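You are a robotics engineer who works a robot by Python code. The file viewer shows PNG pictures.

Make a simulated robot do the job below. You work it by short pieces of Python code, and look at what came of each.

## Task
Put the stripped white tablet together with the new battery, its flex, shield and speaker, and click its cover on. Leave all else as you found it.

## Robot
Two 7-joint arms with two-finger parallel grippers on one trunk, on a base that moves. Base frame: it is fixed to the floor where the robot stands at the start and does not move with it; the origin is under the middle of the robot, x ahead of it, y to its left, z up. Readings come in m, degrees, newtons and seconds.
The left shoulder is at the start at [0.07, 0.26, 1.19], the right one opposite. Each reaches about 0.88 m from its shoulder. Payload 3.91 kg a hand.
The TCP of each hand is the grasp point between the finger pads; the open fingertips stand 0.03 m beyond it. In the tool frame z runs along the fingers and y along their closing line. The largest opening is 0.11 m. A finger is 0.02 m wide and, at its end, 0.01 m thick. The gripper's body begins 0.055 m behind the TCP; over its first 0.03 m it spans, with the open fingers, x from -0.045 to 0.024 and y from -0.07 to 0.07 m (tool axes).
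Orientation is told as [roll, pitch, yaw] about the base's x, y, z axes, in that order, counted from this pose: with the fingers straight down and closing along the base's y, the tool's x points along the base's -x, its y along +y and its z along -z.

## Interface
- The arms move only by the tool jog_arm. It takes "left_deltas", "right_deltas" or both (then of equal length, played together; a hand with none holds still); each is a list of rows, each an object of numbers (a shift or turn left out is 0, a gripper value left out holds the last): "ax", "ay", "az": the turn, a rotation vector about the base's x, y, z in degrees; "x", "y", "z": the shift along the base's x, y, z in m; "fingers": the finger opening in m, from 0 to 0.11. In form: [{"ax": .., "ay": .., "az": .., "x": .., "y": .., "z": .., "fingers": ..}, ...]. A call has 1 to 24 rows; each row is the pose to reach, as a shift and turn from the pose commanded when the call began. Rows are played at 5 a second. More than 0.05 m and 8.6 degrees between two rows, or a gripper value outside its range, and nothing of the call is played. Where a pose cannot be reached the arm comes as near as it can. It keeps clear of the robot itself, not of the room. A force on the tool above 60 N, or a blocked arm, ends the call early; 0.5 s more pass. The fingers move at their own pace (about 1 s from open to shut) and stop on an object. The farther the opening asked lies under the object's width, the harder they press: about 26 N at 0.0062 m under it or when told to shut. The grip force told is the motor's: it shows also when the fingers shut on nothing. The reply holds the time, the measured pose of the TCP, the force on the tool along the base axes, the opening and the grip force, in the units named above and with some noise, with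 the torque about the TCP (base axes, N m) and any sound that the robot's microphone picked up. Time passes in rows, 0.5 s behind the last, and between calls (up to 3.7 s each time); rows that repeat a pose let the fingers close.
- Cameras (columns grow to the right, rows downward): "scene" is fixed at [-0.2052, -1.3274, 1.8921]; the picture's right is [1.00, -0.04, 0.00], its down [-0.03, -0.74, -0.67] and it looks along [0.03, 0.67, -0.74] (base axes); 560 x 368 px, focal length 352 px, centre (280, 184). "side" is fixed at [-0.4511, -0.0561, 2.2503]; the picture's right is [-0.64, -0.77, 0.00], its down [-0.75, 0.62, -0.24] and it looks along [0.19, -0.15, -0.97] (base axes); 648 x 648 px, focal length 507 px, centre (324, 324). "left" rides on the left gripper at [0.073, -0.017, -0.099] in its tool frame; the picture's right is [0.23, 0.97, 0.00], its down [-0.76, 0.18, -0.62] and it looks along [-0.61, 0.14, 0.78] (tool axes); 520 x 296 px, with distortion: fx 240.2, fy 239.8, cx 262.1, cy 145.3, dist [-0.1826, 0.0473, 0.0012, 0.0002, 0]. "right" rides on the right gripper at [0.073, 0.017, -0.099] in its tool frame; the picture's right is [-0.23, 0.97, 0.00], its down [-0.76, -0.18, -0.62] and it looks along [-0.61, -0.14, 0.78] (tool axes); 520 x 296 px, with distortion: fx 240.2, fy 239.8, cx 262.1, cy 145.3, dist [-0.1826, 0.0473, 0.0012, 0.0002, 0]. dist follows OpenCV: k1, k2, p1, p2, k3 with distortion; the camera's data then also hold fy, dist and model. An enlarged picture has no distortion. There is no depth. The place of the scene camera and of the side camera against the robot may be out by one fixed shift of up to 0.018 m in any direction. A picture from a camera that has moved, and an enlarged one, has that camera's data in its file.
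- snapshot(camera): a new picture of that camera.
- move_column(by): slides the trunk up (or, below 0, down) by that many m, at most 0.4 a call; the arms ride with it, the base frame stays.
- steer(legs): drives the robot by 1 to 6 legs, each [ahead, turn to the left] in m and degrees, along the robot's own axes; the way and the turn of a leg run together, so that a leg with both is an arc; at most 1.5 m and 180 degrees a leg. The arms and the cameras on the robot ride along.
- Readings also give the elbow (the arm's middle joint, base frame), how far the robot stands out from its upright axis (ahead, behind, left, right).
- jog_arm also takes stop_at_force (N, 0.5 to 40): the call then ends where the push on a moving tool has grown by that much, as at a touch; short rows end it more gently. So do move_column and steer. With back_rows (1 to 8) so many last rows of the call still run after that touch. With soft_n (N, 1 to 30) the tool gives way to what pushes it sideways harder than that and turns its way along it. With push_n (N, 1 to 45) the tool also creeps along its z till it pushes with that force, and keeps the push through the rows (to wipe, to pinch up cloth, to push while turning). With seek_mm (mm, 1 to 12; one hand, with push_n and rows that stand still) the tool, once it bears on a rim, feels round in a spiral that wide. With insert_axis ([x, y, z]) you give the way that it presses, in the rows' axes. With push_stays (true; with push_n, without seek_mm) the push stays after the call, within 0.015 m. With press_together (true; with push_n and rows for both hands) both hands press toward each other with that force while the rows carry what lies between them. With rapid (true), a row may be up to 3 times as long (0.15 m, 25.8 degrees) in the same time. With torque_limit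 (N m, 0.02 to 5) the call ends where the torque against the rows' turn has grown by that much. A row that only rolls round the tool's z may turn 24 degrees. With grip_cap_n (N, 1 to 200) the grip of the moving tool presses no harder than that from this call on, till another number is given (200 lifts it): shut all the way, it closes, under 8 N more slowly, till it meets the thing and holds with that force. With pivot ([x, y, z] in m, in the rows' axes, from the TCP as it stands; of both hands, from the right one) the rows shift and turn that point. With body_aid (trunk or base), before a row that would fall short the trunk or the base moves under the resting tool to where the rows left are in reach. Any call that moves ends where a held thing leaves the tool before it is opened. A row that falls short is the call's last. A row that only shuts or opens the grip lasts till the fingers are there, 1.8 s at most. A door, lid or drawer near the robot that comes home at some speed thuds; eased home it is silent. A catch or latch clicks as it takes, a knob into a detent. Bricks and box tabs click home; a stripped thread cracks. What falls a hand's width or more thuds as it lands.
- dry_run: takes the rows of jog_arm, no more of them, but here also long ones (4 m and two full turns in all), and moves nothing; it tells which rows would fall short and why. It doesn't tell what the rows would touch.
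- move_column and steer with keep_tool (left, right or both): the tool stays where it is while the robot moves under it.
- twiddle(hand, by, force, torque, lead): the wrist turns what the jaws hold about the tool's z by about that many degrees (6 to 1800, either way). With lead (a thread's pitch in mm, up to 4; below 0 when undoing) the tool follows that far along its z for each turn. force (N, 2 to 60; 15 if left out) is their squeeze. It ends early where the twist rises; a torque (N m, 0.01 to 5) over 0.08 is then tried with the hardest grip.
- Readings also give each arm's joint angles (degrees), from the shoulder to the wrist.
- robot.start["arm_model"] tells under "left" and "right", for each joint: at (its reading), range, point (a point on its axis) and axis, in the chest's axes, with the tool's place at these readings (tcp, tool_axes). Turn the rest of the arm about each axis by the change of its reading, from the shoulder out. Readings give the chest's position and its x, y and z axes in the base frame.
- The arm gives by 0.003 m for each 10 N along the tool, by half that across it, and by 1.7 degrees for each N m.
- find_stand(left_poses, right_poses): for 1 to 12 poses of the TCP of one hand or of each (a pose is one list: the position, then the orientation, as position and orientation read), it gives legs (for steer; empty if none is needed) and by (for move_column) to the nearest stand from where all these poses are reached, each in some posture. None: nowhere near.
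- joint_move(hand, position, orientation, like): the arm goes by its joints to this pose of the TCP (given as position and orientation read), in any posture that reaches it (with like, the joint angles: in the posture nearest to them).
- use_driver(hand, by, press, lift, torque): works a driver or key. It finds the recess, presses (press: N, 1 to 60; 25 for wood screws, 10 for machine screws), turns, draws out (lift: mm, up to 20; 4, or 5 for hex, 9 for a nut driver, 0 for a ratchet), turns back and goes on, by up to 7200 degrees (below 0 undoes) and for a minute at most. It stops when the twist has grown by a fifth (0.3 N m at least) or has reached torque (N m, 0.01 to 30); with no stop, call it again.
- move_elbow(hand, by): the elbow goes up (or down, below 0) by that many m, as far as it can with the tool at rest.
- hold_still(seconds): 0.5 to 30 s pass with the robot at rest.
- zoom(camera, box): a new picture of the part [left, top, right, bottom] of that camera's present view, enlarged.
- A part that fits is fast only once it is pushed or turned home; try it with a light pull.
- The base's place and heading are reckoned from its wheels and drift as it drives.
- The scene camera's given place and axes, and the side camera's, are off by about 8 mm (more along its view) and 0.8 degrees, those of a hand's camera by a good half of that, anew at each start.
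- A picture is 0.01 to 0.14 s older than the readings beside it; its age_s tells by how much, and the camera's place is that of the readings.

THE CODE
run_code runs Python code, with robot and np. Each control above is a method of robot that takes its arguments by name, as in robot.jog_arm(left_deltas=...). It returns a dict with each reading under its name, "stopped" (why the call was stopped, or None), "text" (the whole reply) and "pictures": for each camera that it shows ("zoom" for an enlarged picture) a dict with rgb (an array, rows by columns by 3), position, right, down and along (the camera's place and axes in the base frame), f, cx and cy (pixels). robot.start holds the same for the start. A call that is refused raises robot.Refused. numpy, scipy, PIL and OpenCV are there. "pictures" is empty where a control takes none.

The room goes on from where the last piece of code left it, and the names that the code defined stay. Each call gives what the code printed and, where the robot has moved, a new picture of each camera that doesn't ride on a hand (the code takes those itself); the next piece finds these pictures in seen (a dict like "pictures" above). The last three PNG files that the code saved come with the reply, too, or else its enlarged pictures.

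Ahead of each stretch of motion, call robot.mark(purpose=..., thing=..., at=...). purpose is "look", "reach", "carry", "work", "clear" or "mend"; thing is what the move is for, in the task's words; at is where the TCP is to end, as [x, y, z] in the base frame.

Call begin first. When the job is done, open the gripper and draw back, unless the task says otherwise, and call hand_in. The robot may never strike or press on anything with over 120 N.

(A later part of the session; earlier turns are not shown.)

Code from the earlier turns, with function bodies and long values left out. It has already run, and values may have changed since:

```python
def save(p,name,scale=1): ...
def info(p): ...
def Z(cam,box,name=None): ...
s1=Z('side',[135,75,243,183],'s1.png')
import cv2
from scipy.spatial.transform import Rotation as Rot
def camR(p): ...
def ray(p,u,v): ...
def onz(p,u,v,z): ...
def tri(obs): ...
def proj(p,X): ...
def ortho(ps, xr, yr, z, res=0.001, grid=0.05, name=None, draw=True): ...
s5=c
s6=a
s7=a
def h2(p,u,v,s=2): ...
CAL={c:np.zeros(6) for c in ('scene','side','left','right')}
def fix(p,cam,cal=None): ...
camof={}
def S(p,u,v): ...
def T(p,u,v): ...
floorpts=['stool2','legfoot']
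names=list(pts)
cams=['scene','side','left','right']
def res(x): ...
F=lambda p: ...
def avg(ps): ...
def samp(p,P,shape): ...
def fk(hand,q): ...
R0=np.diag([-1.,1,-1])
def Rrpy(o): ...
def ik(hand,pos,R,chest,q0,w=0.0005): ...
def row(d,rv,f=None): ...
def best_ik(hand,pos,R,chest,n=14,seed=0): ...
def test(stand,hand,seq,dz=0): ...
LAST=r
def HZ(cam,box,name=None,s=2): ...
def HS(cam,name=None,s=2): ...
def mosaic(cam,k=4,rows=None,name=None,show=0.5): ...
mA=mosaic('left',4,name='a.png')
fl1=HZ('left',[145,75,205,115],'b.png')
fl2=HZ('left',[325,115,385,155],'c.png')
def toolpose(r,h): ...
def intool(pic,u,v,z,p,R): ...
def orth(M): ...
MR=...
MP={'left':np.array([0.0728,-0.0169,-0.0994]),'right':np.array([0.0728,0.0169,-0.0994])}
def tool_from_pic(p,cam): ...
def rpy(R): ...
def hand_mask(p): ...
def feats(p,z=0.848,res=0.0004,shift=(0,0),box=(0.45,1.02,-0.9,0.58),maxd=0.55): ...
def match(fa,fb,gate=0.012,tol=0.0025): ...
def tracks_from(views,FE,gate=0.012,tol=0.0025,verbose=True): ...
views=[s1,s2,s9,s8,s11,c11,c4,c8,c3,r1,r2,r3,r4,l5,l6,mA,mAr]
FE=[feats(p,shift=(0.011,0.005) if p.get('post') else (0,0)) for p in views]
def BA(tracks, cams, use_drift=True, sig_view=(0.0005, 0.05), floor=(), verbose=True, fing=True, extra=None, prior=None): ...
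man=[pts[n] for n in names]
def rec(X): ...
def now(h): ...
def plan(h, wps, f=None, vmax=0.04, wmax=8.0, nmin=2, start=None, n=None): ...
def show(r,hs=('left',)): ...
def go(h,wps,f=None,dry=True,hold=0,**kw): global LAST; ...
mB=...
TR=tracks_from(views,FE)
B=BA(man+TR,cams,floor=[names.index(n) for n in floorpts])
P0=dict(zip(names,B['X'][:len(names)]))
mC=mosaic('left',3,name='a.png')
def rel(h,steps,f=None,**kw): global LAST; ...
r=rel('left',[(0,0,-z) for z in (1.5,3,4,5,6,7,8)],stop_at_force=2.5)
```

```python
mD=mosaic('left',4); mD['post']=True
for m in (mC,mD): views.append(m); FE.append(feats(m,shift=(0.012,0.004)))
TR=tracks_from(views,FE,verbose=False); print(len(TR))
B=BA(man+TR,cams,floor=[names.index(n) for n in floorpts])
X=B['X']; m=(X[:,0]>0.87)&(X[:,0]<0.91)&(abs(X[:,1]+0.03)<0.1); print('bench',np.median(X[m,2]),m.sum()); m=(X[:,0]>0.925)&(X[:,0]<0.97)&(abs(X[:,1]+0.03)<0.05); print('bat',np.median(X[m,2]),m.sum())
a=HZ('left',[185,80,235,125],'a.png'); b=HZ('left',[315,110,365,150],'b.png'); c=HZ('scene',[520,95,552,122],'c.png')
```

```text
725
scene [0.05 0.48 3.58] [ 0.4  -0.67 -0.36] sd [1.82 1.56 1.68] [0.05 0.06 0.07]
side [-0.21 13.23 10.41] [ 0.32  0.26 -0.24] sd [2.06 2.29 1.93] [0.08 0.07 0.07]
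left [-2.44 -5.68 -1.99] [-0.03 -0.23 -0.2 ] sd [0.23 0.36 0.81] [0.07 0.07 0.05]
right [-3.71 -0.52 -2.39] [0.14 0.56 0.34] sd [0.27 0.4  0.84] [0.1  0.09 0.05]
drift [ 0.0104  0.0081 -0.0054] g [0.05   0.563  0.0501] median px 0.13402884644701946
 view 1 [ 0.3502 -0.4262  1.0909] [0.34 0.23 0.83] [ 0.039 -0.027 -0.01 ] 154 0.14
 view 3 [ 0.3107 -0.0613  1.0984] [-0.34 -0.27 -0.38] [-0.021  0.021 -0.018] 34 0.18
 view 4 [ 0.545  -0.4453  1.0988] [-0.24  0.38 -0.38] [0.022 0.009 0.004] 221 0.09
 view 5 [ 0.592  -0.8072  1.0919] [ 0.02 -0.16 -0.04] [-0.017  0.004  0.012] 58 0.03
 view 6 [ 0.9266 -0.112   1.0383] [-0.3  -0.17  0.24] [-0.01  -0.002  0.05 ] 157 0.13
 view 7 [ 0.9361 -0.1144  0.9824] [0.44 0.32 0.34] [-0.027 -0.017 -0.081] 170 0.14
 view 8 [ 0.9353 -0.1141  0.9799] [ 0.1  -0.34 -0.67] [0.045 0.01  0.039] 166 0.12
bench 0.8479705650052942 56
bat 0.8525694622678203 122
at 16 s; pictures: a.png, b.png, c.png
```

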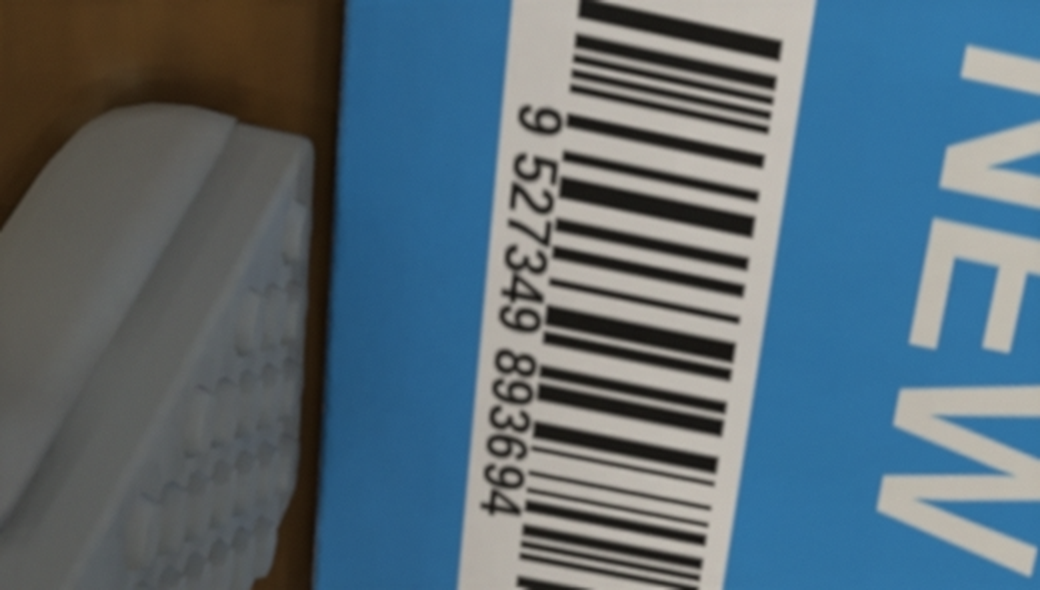

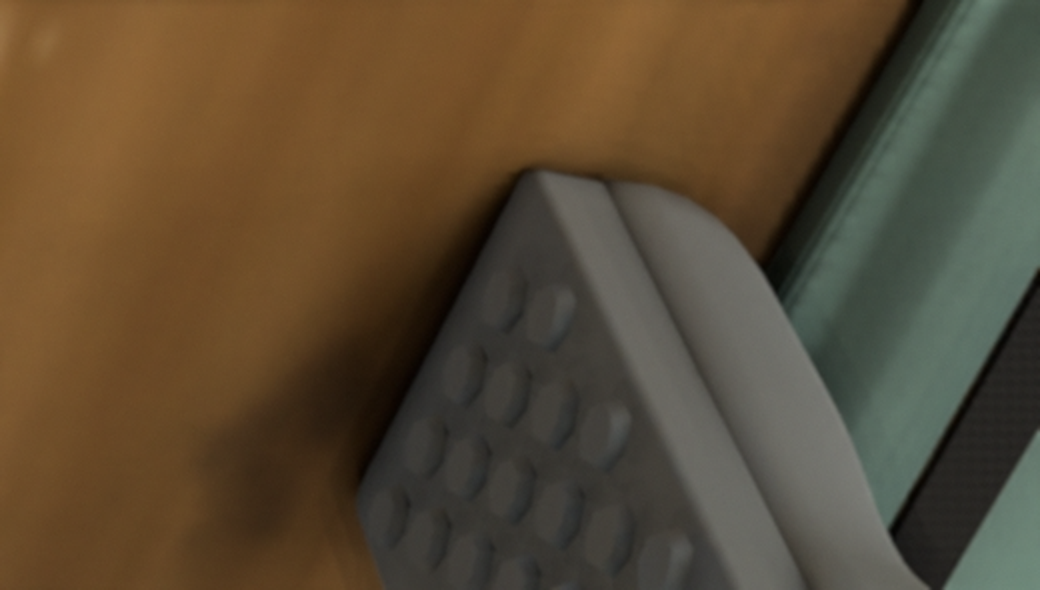

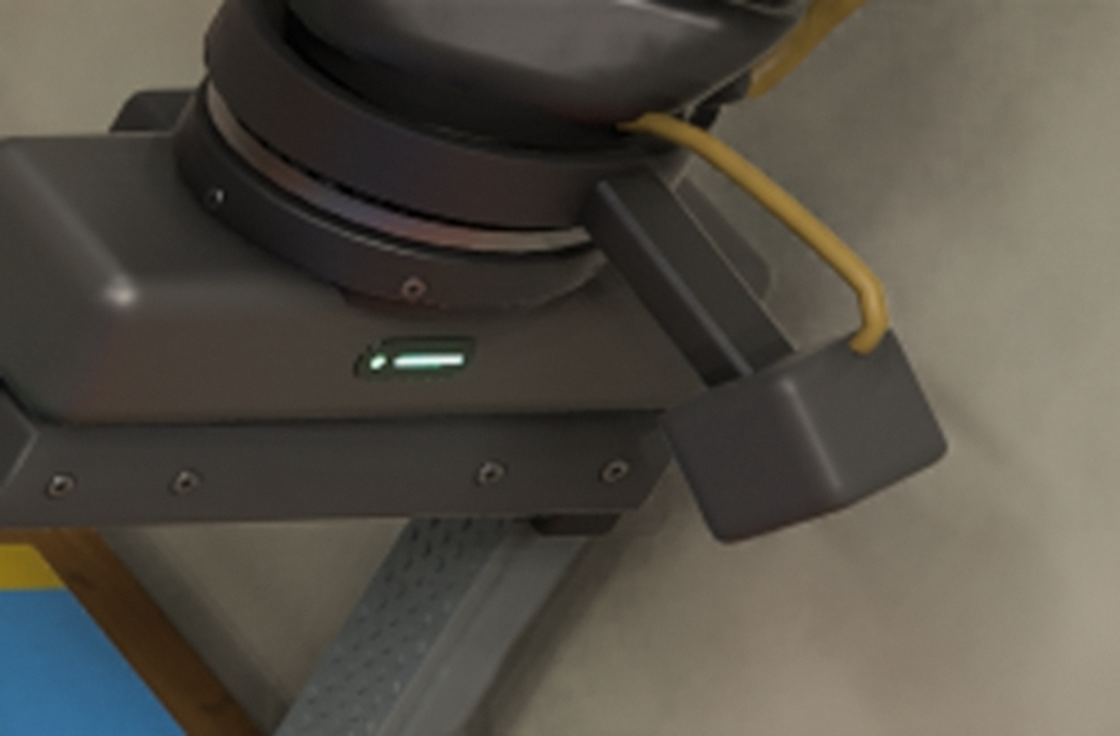

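```python
fl3,fl4=a,b
robot.mark(purpose='reach',thing='new battery',at=[0.918,-0.0417,0.8807])
r=rel('left',[(0,0,0.5,0,0,0,f) for f in (0.084,0.074,0.064,0.056,0.052)])
mE=mosaic('left',4,name='a.png'); mE['post']=True
```

```text
t 18.8 stopped None
left cam-tcp [ 0.9168 -0.0419  0.8797] [-0.25 -0.03 90.62] F [-0.5, -0.9, 0.1] T [0.01, 0.0, -0.02] open 0.0576 grip 25.3 q [96.3, 13.3, -139.6, 41.1, -58.4, 38.8, -144.2]
["left joints allow a turn about the tool's z of: [30.0, -340.0]", 'chest position: [0.2328, -0.3881, 1.1875]']
at 19 s; pictures: scene, side, a.png
```

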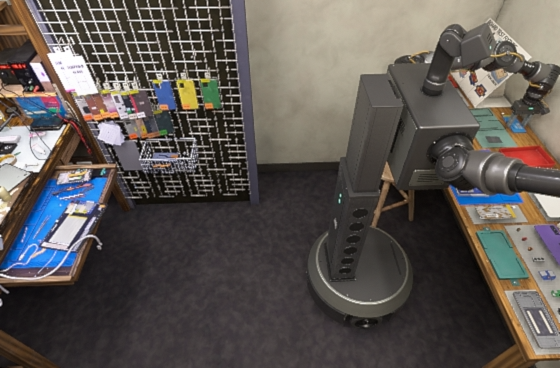

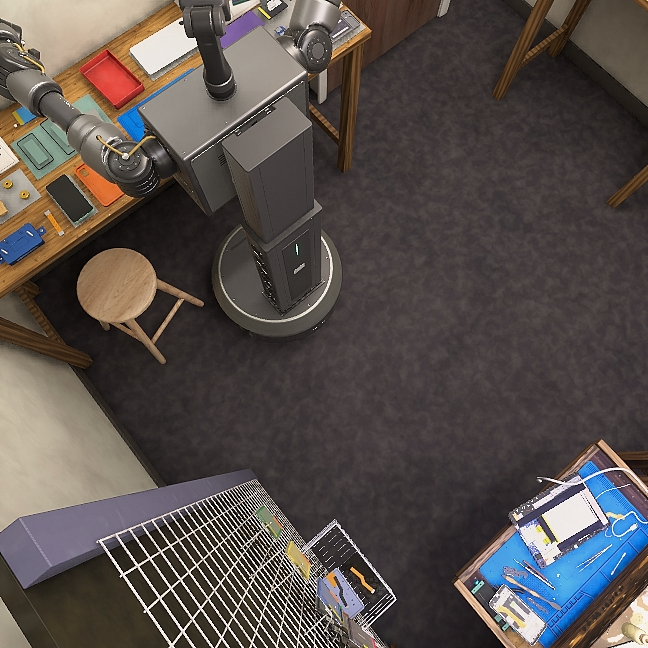

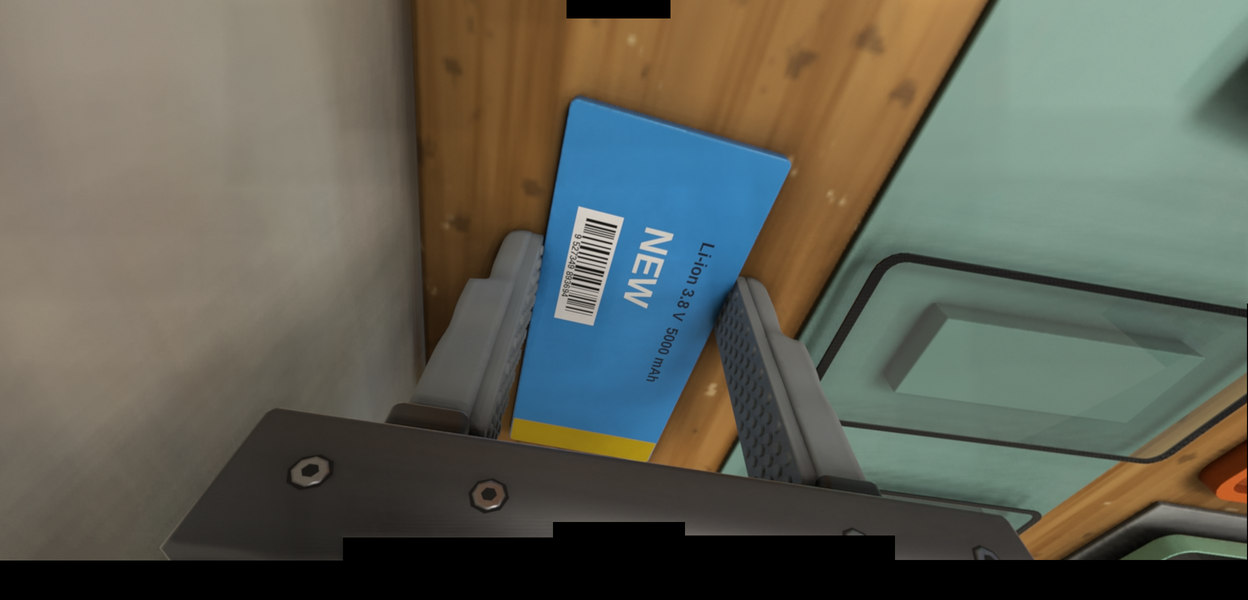

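```python
def totool(p,cam=None):
    cam=cam or camof[id(p)]
    c=CAL[cam]; q=dict(p); R=MR[cam]@Rot.from_rotvec(c[3:]).as_matrix(); P=MP[cam]+MR[cam]@c[:3]
    # hand frame: x away from the camera, y to the left, z up  (= base axes at yaw 0)
    R=R0@R; q['position']=R0@P; q['right'],q['down'],q['along']=R.T; return q
fl5=HZ('left',[205,85,255,130],'a.png'); fl6=HZ('left',[295,108,345,148],'b.png')
for pic,uv in [(fl1,(590,197)),(fl2,(484,138)),(fl2,(298,462)),(fl3,(314,140)),(fl4,(531,165)),(fl4,(356,498))]:
    print(onz(totool(pic),uv[0]/2,uv[1]/2,-0.03))
ortho([totool(mE)],(-0.06,0.095),(-0.05,0.05),-0.0272,0.00016,0.01,'c.png');
```

```text
[-0.0098 -0.0555 -0.03  ]
[-0.0096  0.0555 -0.03  ]
[ 0.0096  0.0554 -0.03  ]
[-0.0095 -0.0465 -0.03  ]
[-0.0098  0.0465 -0.03  ]
[ 0.0094  0.0465 -0.03  ]
at 19 s; pictures: a.png, b.png, c.png
```

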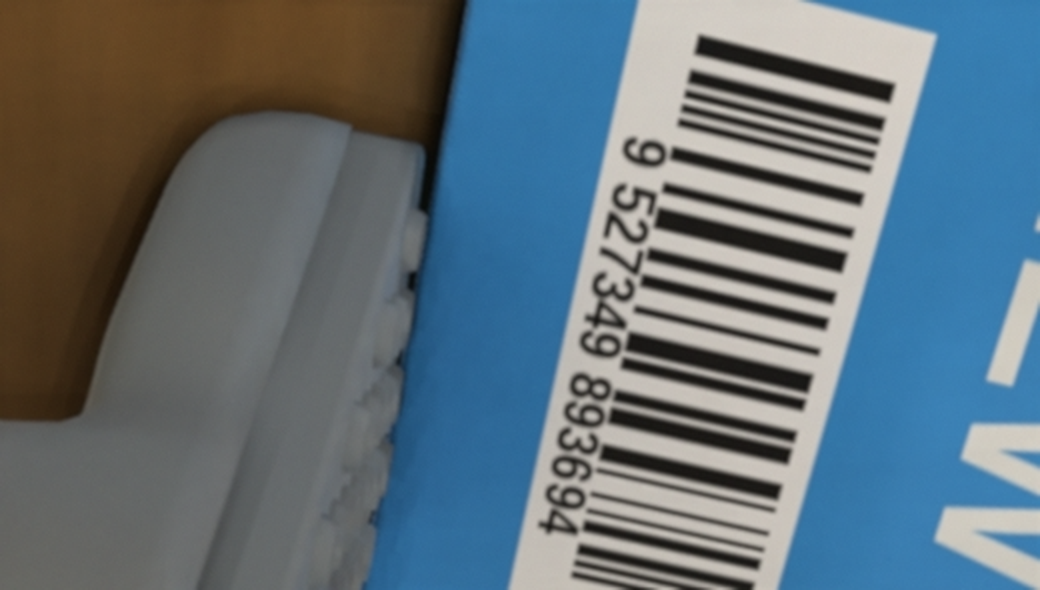

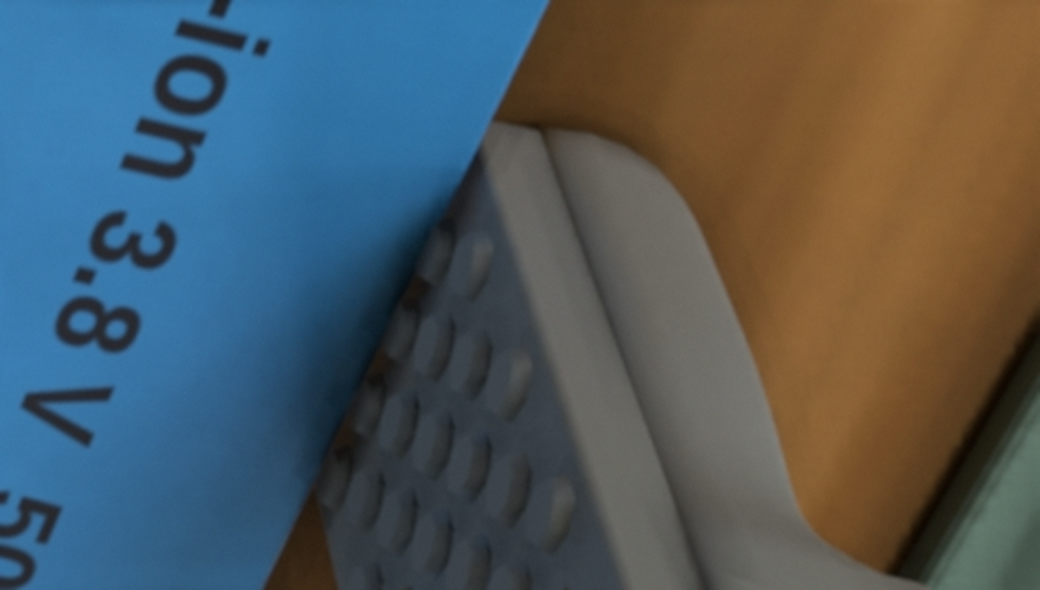

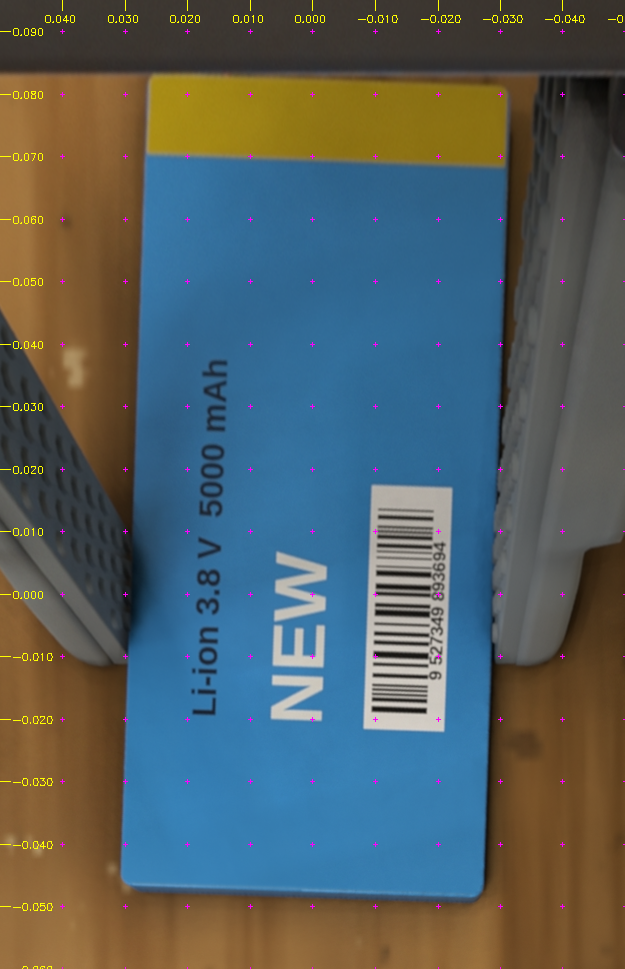

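```python
print([onz(F(mA),u*2,v*2,0.853) for u,v in [(1012,67),(926,188),(689,107)]])
robot.mark(purpose='carry',thing='new battery',at=[0.566,-0.319,0.925])
wps=[((0.912,-0.043,0.915),(0,0,92)),((0.80,-0.12,0.955),(0,0,145)),((0.66,-0.26,0.955),(0,0,222)),((0.568,-0.318,0.925),(0,0,268.5))]
rows,y=plan('left',wps,n=24)
A=np.array([[r_[k] for k in ('x','y','z','ax','ay','az')] for r_ in rows]); d=np.diff(np.vstack([np.zeros(6),A]),axis=0)
print(np.linalg.norm(d[:,:3],axis=1).max(),np.linalg.norm(d[:,3:],axis=1).max())
r=go('left',wps,n=24)
if r: mF=mosaic('left',4,name='a.png'); mF['post']=True
```

```text
[array([ 0.536 , -0.2725,  0.853 ]), array([ 0.594 , -0.2748,  0.853 ]), array([ 0.5877, -0.4068,  0.853 ])]
0.033569896383482116 8.149194581695193
t 24.1 stopped None
left cam-tcp [ 0.5691 -0.317   0.9253] [  0.    -0.04 -91.44] F [-0.2, 0.8, -0.7] T [0.07, -0.02, 0.01] open 0.0575 grip 25.3 q [103.8, 4.5, -105.5, 132.5, -70.1, 0.7, 123.5]
["left joints allow a turn about the tool's z of: [290.0, -40.0]", 'chest position: [0.2322, -0.3884, 1.1886]']
at 24 s; pictures: scene, side, a.png
```

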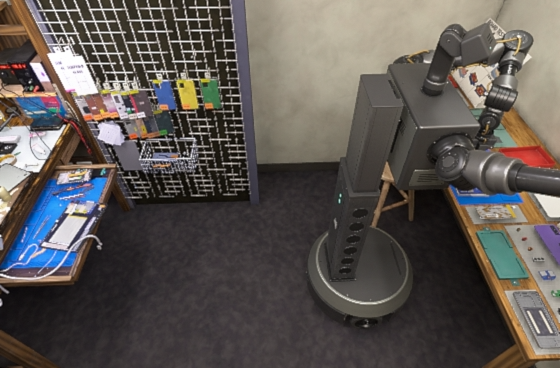

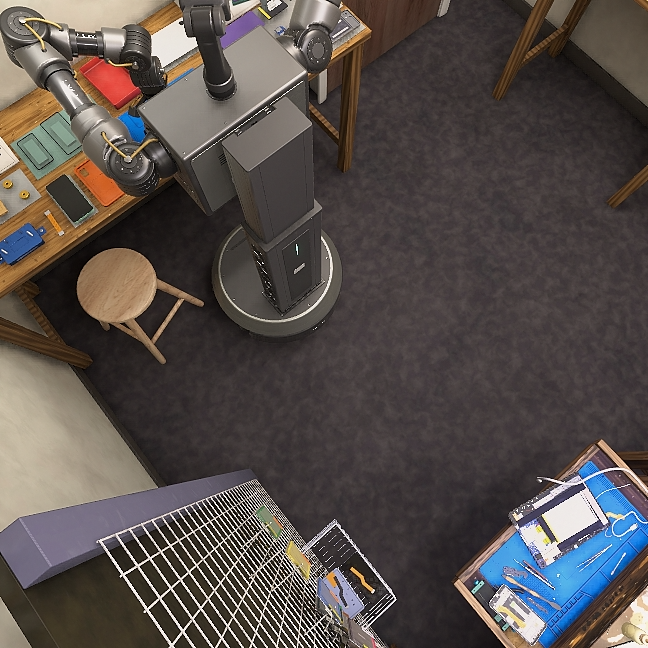

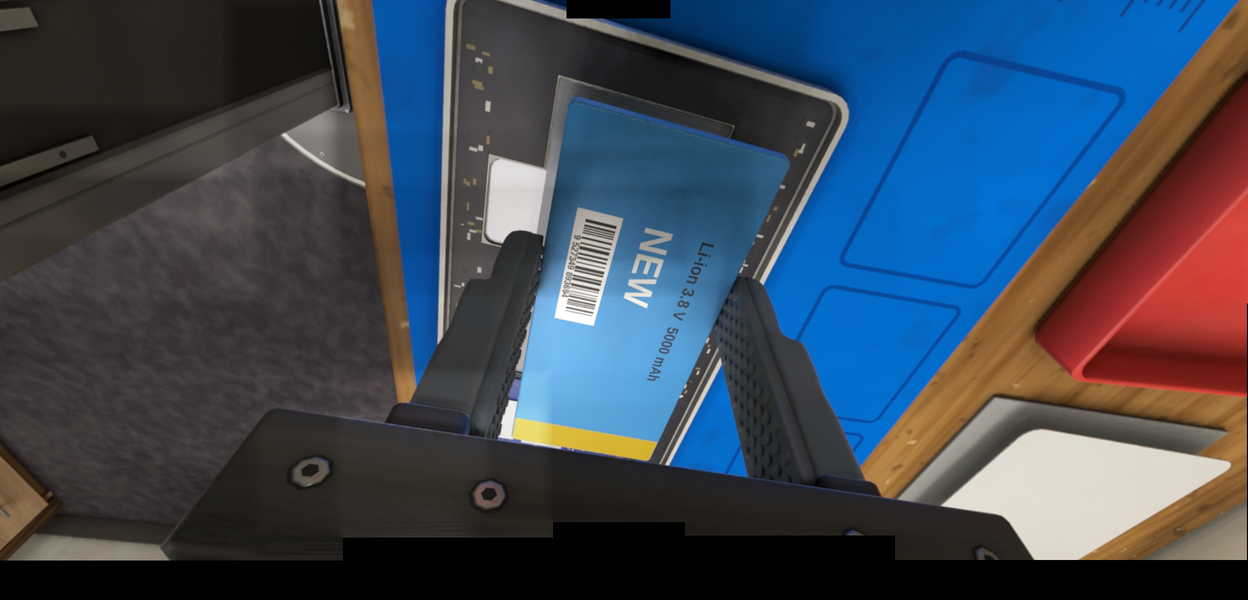

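```python
mF['held']=[((-0.10,0.05),(-0.033,0.033),(0.025,0.033))]
for p in (s5,s6): views.append(p); FE.append(feats(p))
views.append(mF); FE.append(feats(mF,shift=(0.011,0.006)))
TR=tracks_from(views,FE); print(len(TR))
B=BA(man+TR,cams,floor=[names.index(n) for n in floorpts])
for c in cams: CAL[c]=B['cal'][c].copy()
DR=B['drift'].copy(); P0=dict(zip(names,B['X'][:len(names)]))
def G(p,B_=None):
    # adjusted picture in the reckoned frame
    R,P=(B_ or B)['pose'][(camof[id(p)],)+tuple(np.round(p['position'],5))]
    q=dict(p); q['position']=rec(P); q['right'],q['down'],q['along']=(Rot.from_rotvec([0,0,-DR[2]]).as_matrix()@R).T; return q
print({n:rec(P0[n]) for n in ('bsock','fsock','nsock','baynh','spot','chip')})
ortho([G(mF)],(0.495,0.645),(-0.47,-0.24),0.853,0.0002,0.02,'a.png')
ortho([G(s1),G(s5),G(s6),G(mA)],(0.495,0.645),(-0.47,-0.24),0.853,0.0002,0.02,'b.png')
ortho([totool(mF)],(-0.06,0.095),(-0.05,0.05),-0.0272,0.00016,0.01,'c.png');
```

```text
(0, 5, 44) (2, 5, 46) (4, 5, 16) (4, 6, 7) (1, 7, 66) (0, 8, 29) (1, 8, 8) (2, 8, 10) (0, 9, 8) (5, 9, 18) (8, 9, 33) (5, 10, 29) (8, 10, 33) (0, 11, 11) (8, 11, 17) (5, 12, 12) (8, 12, 18) (0, 14, 8) (8, 14, 9) (9, 14, 10) (12, 14, 7) (0, 15, 75) (2, 15, 41) (4, 15, 23) (5, 15, 117) (8, 15, 96) (5, 16, 46) (6, 16, 29) (1, 17, 61) (7, 17, 50) (15, 17, 8) (7, 18, 37) (17, 18, 57) (1, 19, 59) (7, 19, 16) (17, 19, 104) (18, 19, 63) (1, 20, 63) (7, 20, 33) (17, 20, 101) (18, 20, 65) (19, 20, 142) (5, 21, 23) (8, 21, 22) (9, 21, 12) (10, 21, 7) (12, 21, 9) (15, 21, 65) (5, 22, 15) (8, 22, 22) (15, 22, 44) (0, 23, 29) (2, 23, 24) (5, 23, 21) (8, 23, 13) (15, 23, 27) (22, 23, 13) 810
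scene [ 0.19 -0.05  4.47] [ 0.39 -0.66 -0.35] sd [1.68 1.4  1.57] [0.04 0.06 0.06]
side [ 0.04 12.27 10.48] [ 0.3   0.26 -0.25] sd [1.85 1.83 1.76] [0.06 0.06 0.07]
left [-2.34 -5.68 -1.91] [-0.02 -0.26 -0.22] sd [0.19 0.34 0.66] [0.06 0.06 0.05]
right [-3.77 -0.54 -2.37] [0.14 0.58 0.35] sd [0.27 0.4  0.7 ] [0.1  0.08 0.05]
drift [ 0.0101  0.0084 -0.0058] g [0.0484 0.551  0.0792] median px 0.13731516647576034
 view 1 [ 0.3502 -0.4262  1.0909] [0.32 0.22 0.9 ] [ 0.037 -0.028 -0.008] 171 0.17
 view 3 [ 0.3107 -0.0613  1.0984] [-0.33 -0.27 -0.33] [-0.017  0.02  -0.019] 34 0.17
 view 4 [ 0.545  -0.4453  1.0988] [-0.13  0.37 -0.26] [ 0.025 -0.002  0.032] 252 0.1
 view 5 [ 0.554  -0.2437  1.0246] [-0.32  0.01 -0.5 ] [ 0.012  0.019 -0.039] 58 0.08
 view 6 [ 0.592  -0.8072  1.0919] [ 0.11 -0.07  0.07] [-0.013  0.001  0.012] 58 0.04
 view 7 [ 0.9266 -0.112   1.0383] [-0.28 -0.2   0.26] [-0.012 -0.003  0.054] 157 0.13
 view 8 [ 0.9361 -0.1144  0.9824] [0.49 0.28 0.39] [-0.029 -0.017 -0.08 ] 170 0.14
 view 9 [ 0.9353 -0.1141  0.9799] [ 0.15 -0.38 -0.62] [0.043 0.01  0.04 ] 166 0.13
{'bsock': array([ 0.575 , -0.4182,  0.8554]), 'fsock': array([ 0.6002, -0.3756,  0.8555]), 'nsock': array([ 0.5185, -0.3712,  0.8552]), 'baynh': array([ 0.5293, -0.4027,  0.8534]), 'spot': array([ 0.4689, -0.2706,  0.8477]), 'chip': array([ 0.5082, -0.4484,  0.8567])}
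at 24 s; pictures: a.png, b.png, c.png
```

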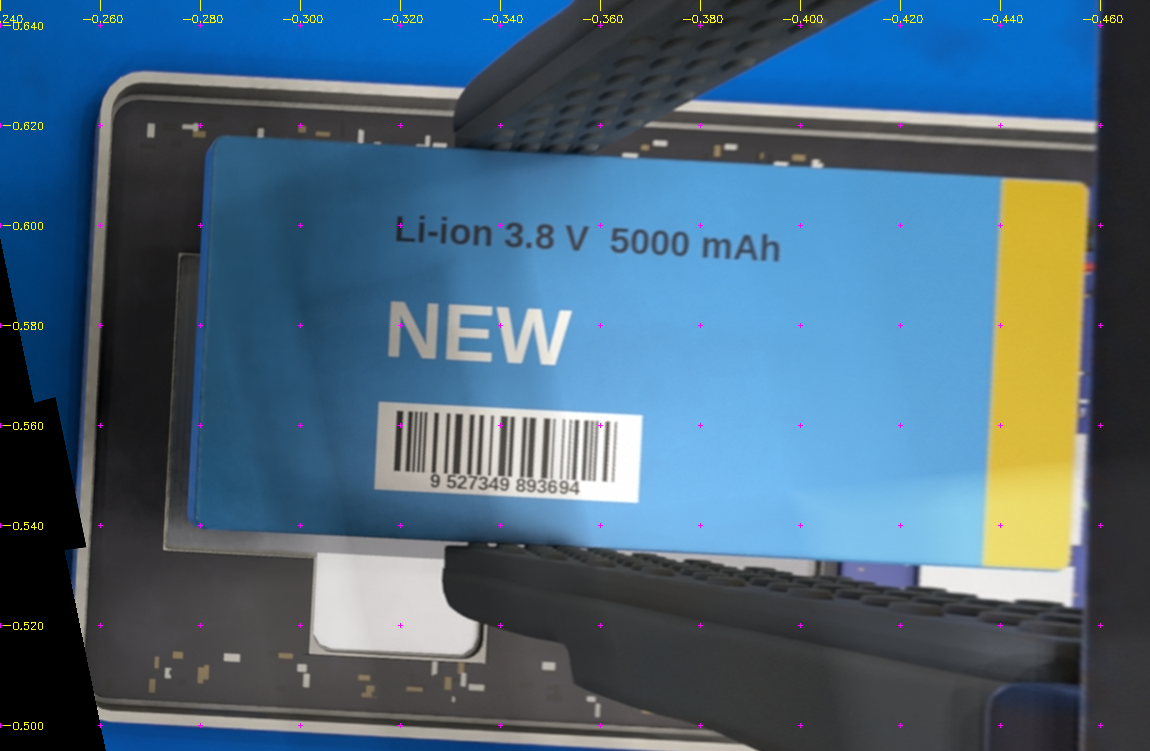

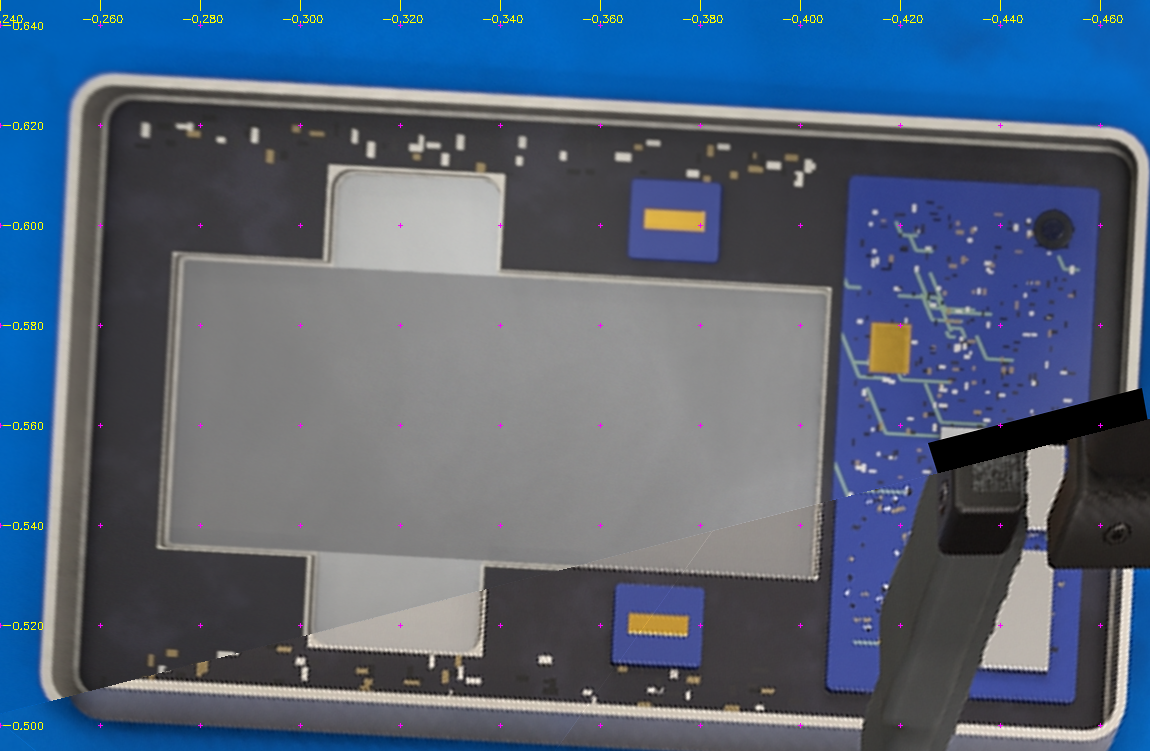

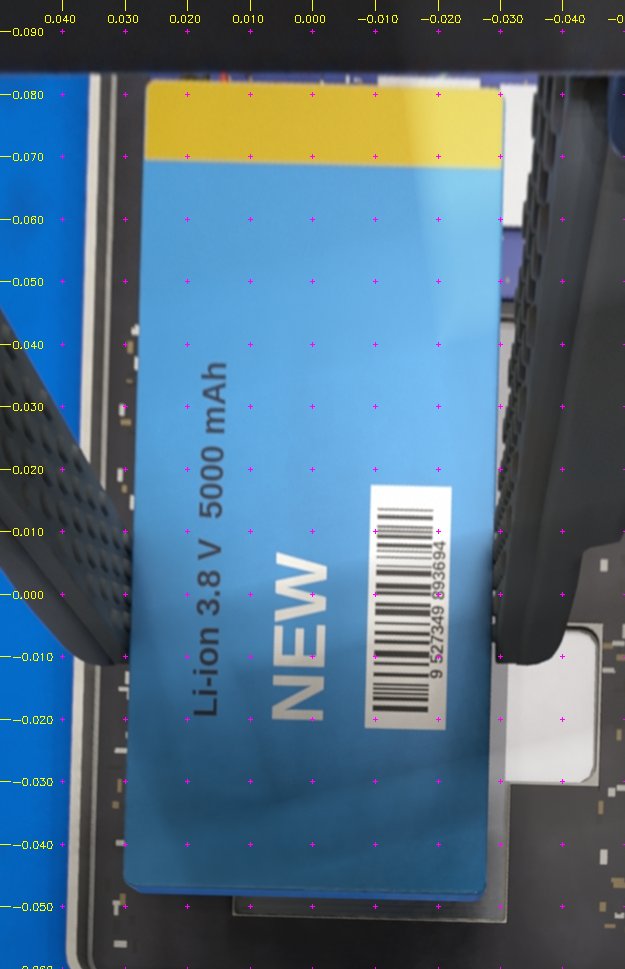

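```python
def profile(p,a,b,z,w=0.002,res=0.00004,n=40,ch=None):
    a=np.array(a[:2],float);b=np.array(b[:2],float); t=(b-a)/np.linalg.norm(b-a); nrm=np.array([-t[1],t[0]])
    s=np.linspace(0,1,n); o=np.arange(-w,w,res)
    XY=a+s[:,None,None]*(b-a)+o[None,:,None]*nrm
    uv=(proj(p,np.c_[XY.reshape(-1,2),np.full(XY.size//2,z)]).reshape(n,len(o),2)-0.5).astype(np.float32)
    im=np.asarray(p['rgb'],np.float32); im=im.mean(2) if ch is None else im@np.array(ch,np.float32)
    return cv2.remap(im,uv[...,0],uv[...,1],cv2.INTER_CUBIC),o,a,b,nrm,s
def edge(p,a,b,z,pol,w=0.002,ch=None,sig=3,n=40,first=0):
    # edge near a-b; pol=+1: brighter to the left of a->b
    I,o,a,b,nrm,s=profile(p,a,b,z,w,n=n,ch=ch)
    from scipy.ndimage import gaussian_filter1d
    g=gaussian_filter1d(I,sig,axis=1,order=1)*pol
    k=g.argmax(1); off=o[k]; ok=np.ones(len(s),bool)
    ok=np.abs(off-np.median(off))<max(0.0006,2.5*np.median(np.abs(off-np.median(off))))
    for _ in range(5):
        c=np.polyfit(s[ok],off[ok],1); e=off-np.polyval(c,s); ok=np.abs(e)<max(0.00008,2*e[ok].std())
    A=a+nrm*c[1]; B_=b+nrm*(c[0]+c[1])
    return A,B_,e[ok].std(),ok.mean()
def inter(L1,L2):
    A=np.array([L1[1]-L1[0],L2[0]-L2[1]]).T; t=np.linalg.solve(A,L2[0]-L1[0]); return L1[0]+t[0]*(L1[1]-L1[0])
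def ang(L): d=L[1]-L[0]; return np.degrees(np.arctan2(d[1],d[0]))
XR=np.array([rec(x) for x in B['X']])
m=(XR[:,1]<-0.265)&(XR[:,1]>-0.40)&(((XR[:,0]>0.608)&(XR[:,0]<0.622))|((XR[:,0]>0.503)&(XR[:,0]<0.517))); print('debris z',np.percentile(XR[m,2],[10,50,90]),m.sum())
m=(XR[:,1]<-0.412)&(XR[:,1]>-0.45)&(XR[:,0]>0.56)&(XR[:,0]<0.60); print('board z',np.percentile(XR[m,2],[10,50,90]),m.sum())
m=(XR[:,1]<-0.22)&(XR[:,1]>-0.48)&(XR[:,0]>0.64)&(XR[:,0]<0.72); print('mat z',np.percentile(XR[m,2],[10,50,90]),m.sum())
zd=0.8542
for nm,p in (('mF',G(mF)),('mA',G(mA)),('s6',G(s6))):
    ft=edge(p,(0.538,-0.2727),(0.592,-0.2754),zd,-1,w=0.0015)
    nr=edge(p,(0.5352,-0.276),(0.534,-0.300),zd,1,w=0.0015)
    print(nm,'foot',ft,ang(ft),'near',nr,ang(nr),'corner',inter(ft,nr))
for nm,p in (('mA',G(mA)),('s1',G(s1)),('s5',G(s5))):
    fr=edge(p,(0.5908,-0.343),(0.5877,-0.403),zd,-1,w=0.0015); hd=edge(p,(0.585,-0.4060),(0.548,-0.4044),zd,1,w=0.0015)
    print(nm,'far',fr,ang(fr),'head',hd,ang(hd),inter(fr,hd))
p=G(s1); print('near s1',edge(p,(0.5322,-0.34),(0.5293,-0.40),zd,1,w=0.0015))
q=totool(mF); ch=(-1,0,1)
Ll=edge(q,(0.015,0.0286),(0.065,0.027),-0.0272,-1,w=0.0015,ch=ch); Lr=edge(q,(-0.044,-0.0278),(-0.014,-0.0285),-0.0272,1,w=0.0015,ch=ch)
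print(Ll,ang(Ll),Lr,ang(Lr))
Lr2=edge(q,(0.02,-0.0292),(0.06,-0.0303),-0.0272,1,w=0.0015,ch=ch); print(Lr2,ang(Lr2))
print(edge(q,(-0.0478,-0.024),(-0.0467,0.026),-0.0272,-1,w=0.0008,ch=(0,1,0)),edge(q,(0.0685,-0.026),(0.0695,0.024),-0.0272,-1,w=0.0015,ch=(1,0,-1)))
```

```text
debris z [0.8538 0.8542 0.8545] 98
board z [0.8551 0.8553 0.8555] 76
mat z [0.8494 0.8502 0.854 ] 26
mF foot (array([ 0.538 , -0.2724]), array([ 0.592 , -0.2752]), np.float64(1.7182171483417197e-05), np.float64(1.0)) -2.9858482271496034 near (array([ 0.5349, -0.276 ]), array([ 0.5336, -0.3   ]), np.float64(1.4125144240409862e-05), np.float64(1.0)) -93.01104848505382 corner [ 0.5351 -0.2722]
mA foot (array([ 0.538 , -0.2722]), array([ 0.592 , -0.2751]), np.float64(2.1760028294459496e-05), np.float64(0.725)) -3.0620918923293776 near (array([ 0.5351, -0.276 ]), array([ 0.5338, -0.3   ]), np.float64(2.0593082501274967e-05), np.float64(1.0)) -93.07734424818808 corner [ 0.5353 -0.272 ]
s6 foot (array([ 0.538 , -0.2723]), array([ 0.592 , -0.2753]), np.float64(4.205490916189683e-05), np.float64(1.0)) -3.091301183568848 near (array([ 0.5351, -0.276 ]), array([ 0.5338, -0.3   ]), np.float64(3.2928055759339536e-05), np.float64(0.85)) -93.18159598026011 corner [ 0.5353 -0.2722]
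mA far (array([ 0.5909, -0.343 ]), array([ 0.5877, -0.403 ]), np.float64(1.968837906402804e-05), np.float64(1.0)) -93.10446848486934 head (array([ 0.585 , -0.4055]), array([ 0.548 , -0.4036]), np.float64(2.744811652279038e-05), np.float64(0.975)) 176.97350117933718 [ 0.5875 -0.4057]
s1 far (array([ 0.5908, -0.343 ]), array([ 0.5876, -0.403 ]), np.float64(4.9540104009009525e-05), np.float64(0.725)) -93.04134120130392 head (array([ 0.585 , -0.4048]), array([ 0.5481, -0.403 ]), np.float64(2.6278470147149454e-05), np.float64(0.825)) 177.18121472385428 [ 0.5875 -0.405 ]
s5 far (array([ 0.5908, -0.343 ]), array([ 0.5876, -0.403 ]), np.float64(2.7056764610702254e-05), np.float64(0.9)) -93.04203372744888 head (array([ 0.5851, -0.4048]), array([ 0.5481, -0.403 ]), np.float64(2.635616769585161e-05), np.float64(0.6)) 177.24627607148895 [ 0.5875 -0.4049]
near s1 (array([ 0.5316, -0.34  ]), array([ 0.5284, -0.4   ]), np.float64(0.00012379011469139872), np.float64(1.0))
(array([0.015 , 0.0286]), array([0.065 , 0.0273]), np.float64(2.1050676709834114e-05), np.float64(0.925)) -1.5239784351287917 (array([-0.044 , -0.0278]), array([-0.014 , -0.0284]), np.float64(2.369711946459585e-05), np.float64(1.0)) -1.147215922658328
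(array([ 0.02  , -0.0293]), array([ 0.06  , -0.0304]), np.float64(2.895619276225227e-05), np.float64(0.9)) -1.5803198310014108
(array([-0.0478, -0.024 ]), array([-0.0466,  0.026 ]), np.float64(3.113076135186251e-05), np.float64(0.925)) (array([ 0.0682, -0.026 ]), array([0.0695, 0.024 ]), np.float64(4.4887890103984096e-05), np.float64(0.925))
at 24 s; pictures: none, as the robot has not moved
```

```python
TC=np.array([0.56135,-0.33885]); TY=266.95
tu=np.array([np.cos(np.radians(TY)),np.sin(np.radians(TY))]); tv=np.array([-tu[1],tu[0]])
def R2(a): a=np.radians(a); return np.array([[np.cos(a),-np.sin(a)],[np.sin(a),np.cos(a)]])
def truetcp(p,B_=None):
    cam=camof[id(p)]; q=G(p,B_); c=CAL[cam]
    R=camR(q)@Rot.from_rotvec(c[3:]).as_matrix().T@MR[cam].T
    return q['position']-R@(MP[cam]+MR[cam]@c[:3]),R
def addview(m,verbose=False,upd=False):
    global B,TR
    m['post']=True; views.append(m); FE.append(feats(m,shift=(0.0105,0.007)))
    TR=tracks_from(views,FE,verbose=False)
    B=BA(man+TR,cams,floor=[names.index(n) for n in floorpts],verbose=verbose)
    p,R=truetcp(m); k=sum(any(o[0] is m for o in t) for t in TR)
    print('adjusted tcp',p,np.round(rpy(R),2),'n',k); return p,R
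yawb=TY+1.4; tgt=TC-R2(yawb)@np.array([0.0174,-0.00035]); print(tgt,yawb)
pt,Rt=truetcp(mF); pn,Rn=now('left'); print(pt,rpy(Rt),pn-pt)
robot.mark(purpose='carry',thing='new battery',at=[tgt[0],tgt[1],0.884])
off=pn-pt
r=go('left',[(np.r_[tgt,0.903]+off,(0,-0.3,yawb)),(np.r_[tgt,0.890]+off,(0,-0.3,yawb))],vmax=0.008)
mG=mosaic('left',4,name='a.png'); mG['held']=mF['held']
pt,Rt=addview(mG); print('error mm',(pt[:2]-tgt)*1e3,rpy(Rt)[2]+360-yawb)
```

```text
[ 0.5622 -0.3215] 268.34999999999997
[ 0.5687 -0.317   0.9247] [ -0.0162  -0.0313 -91.4779] [ 0.0004 -0.      0.0005]
t 25.9 stopped None
left cam-tcp [ 0.5619 -0.3213  0.8914] [ -0.01  -0.05 -91.59] F [-0.2, 0.5, -1.0] T [0.01, 0.02, 0.02] open 0.0575 grip 25.2 q [99.2, 2.3, -108.4, 130.8, -70.2, -4.6, 123.5]
["left joints allow a turn about the tool's z of: [290.0, -50.0]", 'chest position: [0.2322, -0.3881, 1.1886]']
adjusted tcp [ 0.5629 -0.3225  0.8906] [ -0.04  -0.11 -91.54] n 77
error mm [ 0.7094 -1.0792] 0.1124965157342217
at 26 s; pictures: scene, side, a.png
```

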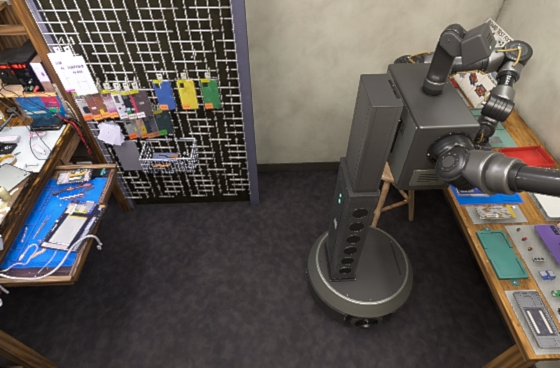

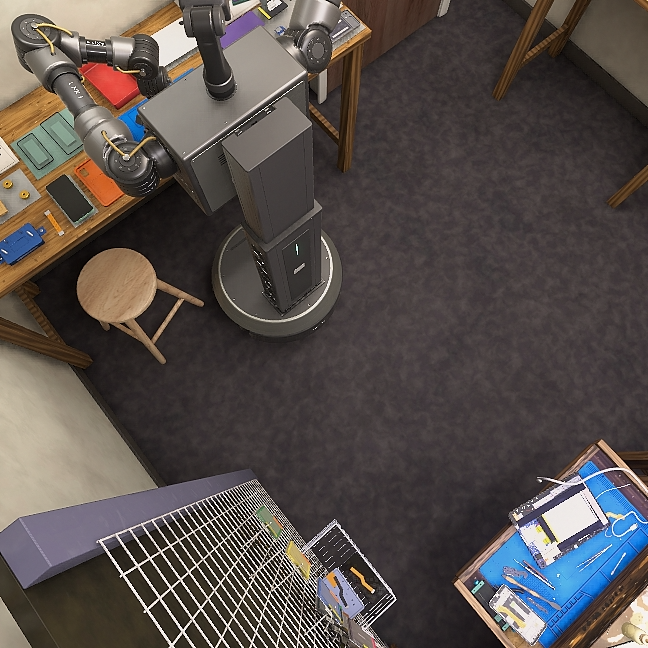

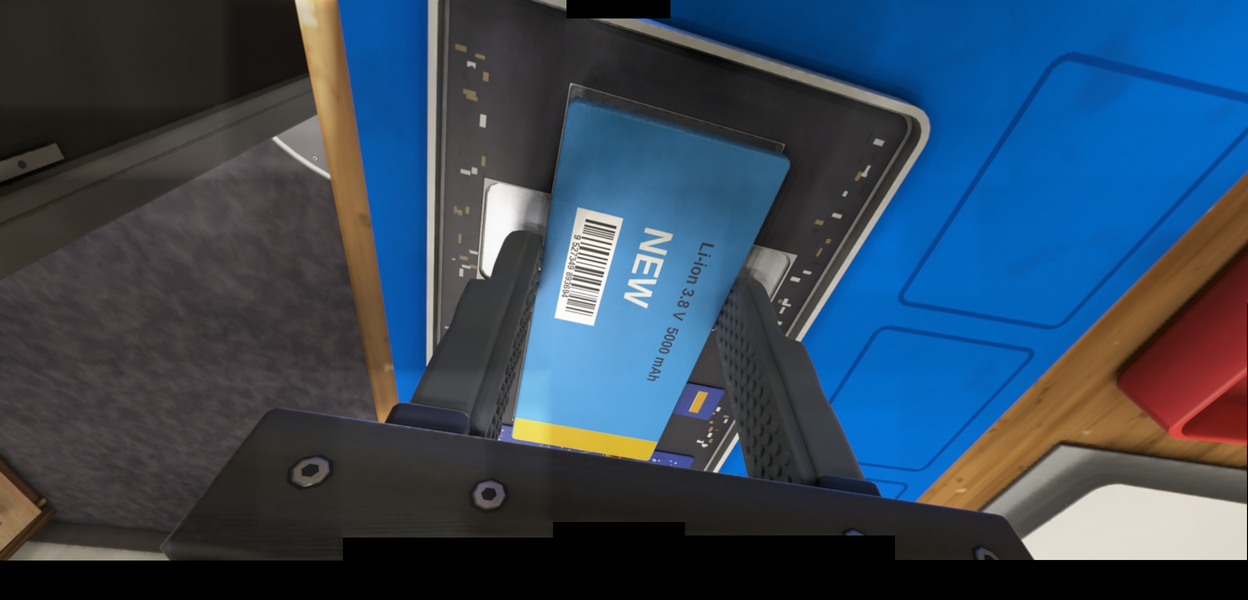

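```python
def tabframe():
    global TC,TY,tu,tv,zd
    XR=np.array([rec(x) for x in B['X']])
    m=(XR[:,1]<-0.265)&(XR[:,1]>-0.40)&(((XR[:,0]>0.608)&(XR[:,0]<0.622))|((XR[:,0]>0.503)&(XR[:,0]<0.517))); zd=np.median(XR[m,2])
    p=G(mA)
    ft=edge(p,(0.538,-0.2722),(0.592,-0.2751),zd,-1,w=0.0015); nr=edge(p,(0.5351,-0.276),(0.5338,-0.300),zd,1,w=0.0015)
    fr=edge(p,(0.5908,-0.343),(0.5877,-0.403),zd,-1,w=0.0015); hd=edge(p,(0.585,-0.4055),(0.548,-0.4036),zd,1,w=0.0015)
    fr2=edge(p,(0.5944,-0.278),(0.593,-0.303),zd,-1,w=0.0015)
    TY=(ang((fr2[0],fr[1]))%360); TC=(inter(ft,nr)+inter(fr,hd))/2
    tu=np.array([np.cos(np.radians(TY)),np.sin(np.radians(TY))]); tv=np.array([-tu[1],tu[0]])
    print('tablet',TC,round(TY,2),round(zd,4))
def TW(u,v): return TC+u*tu+v*tv
def WT(X): d=np.array(X[:2])-TC; return np.array([d@tu,d@tv])
tabframe()
p=G(mG)
ft=edge(p,TW(-0.0651,-0.027),TW(-0.0651,0.027),zd,-1,w=0.0008); nr=edge(p,TW(-0.062,-0.0297),TW(-0.05,-0.0297),zd,1,w=0.0008)
print(WT(ft[0])*1e3,WT(ft[1])*1e3,WT(nr[0])*1e3,WT(nr[1])*1e3)
q=totool(mG)
Ll=edge(q,(0.015,0.0286),(0.065,0.027),-0.0272,-1,w=0.0015,ch=ch); Lr2=edge(q,(0.02,-0.0292),(0.06,-0.0303),-0.0272,1,w=0.0015,ch=ch); print(Ll[:2],Lr2[:2],edge(q,(0.0685,-0.026),(0.0695,0.024),-0.0272,-1,w=0.0015,ch=(1,0,-1))[:2])
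yawb=TY+1.4; tgt=TC-R2(yawb)@np.array([0.0174,-0.00035])
pt,Rt=truetcp(mG); print(pt,'error mm',(pt[:2]-tgt)*1e3,rpy(Rt)[2]+360-yawb)
a=HZ('left',[220,20,350,94],'a.png')
```

```text
tablet [ 0.5617 -0.3388] 266.9 0.8539
[-65.2138 -27.    ] [-65.2302  27.    ] [-62.     -29.7002] [-50.     -29.6738]
(array([0.015 , 0.0286]), array([0.065 , 0.0273])) (array([ 0.02  , -0.0293]), array([ 0.06  , -0.0304])) (array([ 0.0682, -0.026 ]), array([0.0695, 0.024 ]))
[ 0.5629 -0.3225  0.8906] error mm [ 0.3283 -1.0834] 0.16383747210619504
at 26 s; pictures: a.png
```

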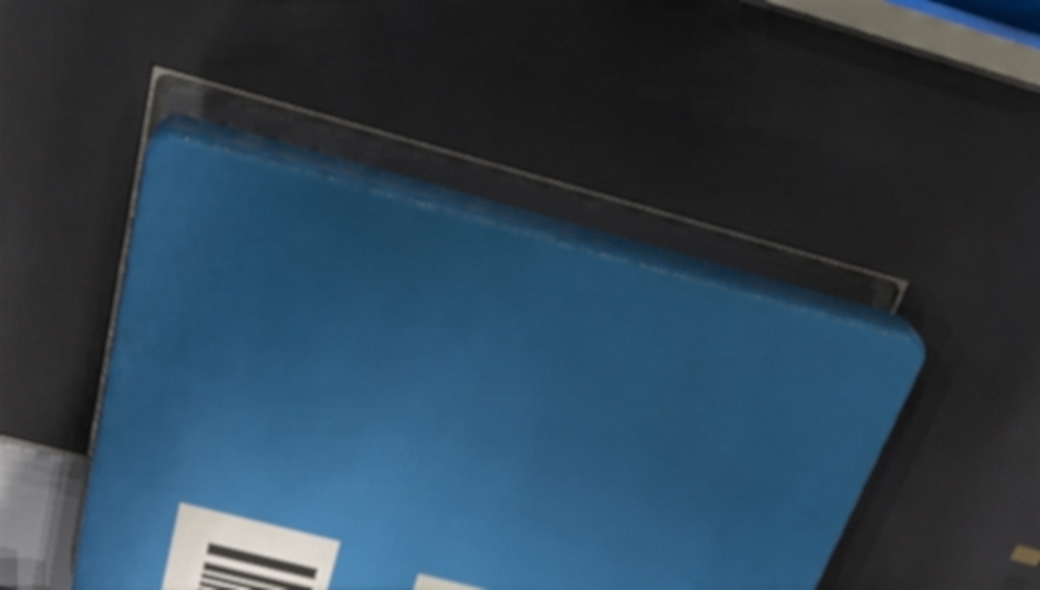

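```python
r=rel('left',[(-0.3,1.1,-1.5,0,0,-0.15),(-0.3,1.1,-3.2,0,0,-0.15)])
def check(m,tgt_fn):
    pt,Rt=addview(m); tabframe(); tg,yw=tgt_fn(); e=(pt[:2]-tg)*1e3; print('error mm',e,'yaw',(rpy(Rt)[2]-yw+180)%360-180,'z over deck',(pt[2]-zd)*1e3); return e
bat_t=lambda:(TC-R2(TY+1.4)@np.array([0.0174,-0.00035]),TY+1.4)
mH=mosaic('left',4); mH['held']=mF['held']; check(mH,bat_t)
a=HZ('left',[220,20,350,94],'a.png')
```

```text
t 26.7 stopped None
left cam-tcp [ 0.5626 -0.3214  0.8883] [  0.    -0.03 -91.51] F [0.7, 0.0, -1.7] T [0.0, -0.02, 0.05] open 0.0575 grip 25.1 q [98.7, 2.3, -108.7, 130.9, -70.2, -5.1, 123.4]
["left joints allow a turn about the tool's z of: [290.0, -50.0]", 'chest position: [0.2323, -0.3883, 1.1886]']
adjusted tcp [ 0.5622 -0.3218  0.8876] [ -0.03  -0.13 -91.54] n 105
tablet [ 0.5617 -0.3388] 266.9 0.8541
error mm [-0.361  -0.3618] yaw 0.15751100067961943 z over deck 33.536482282322865
at 27 s; pictures: scene, side, a.png
```

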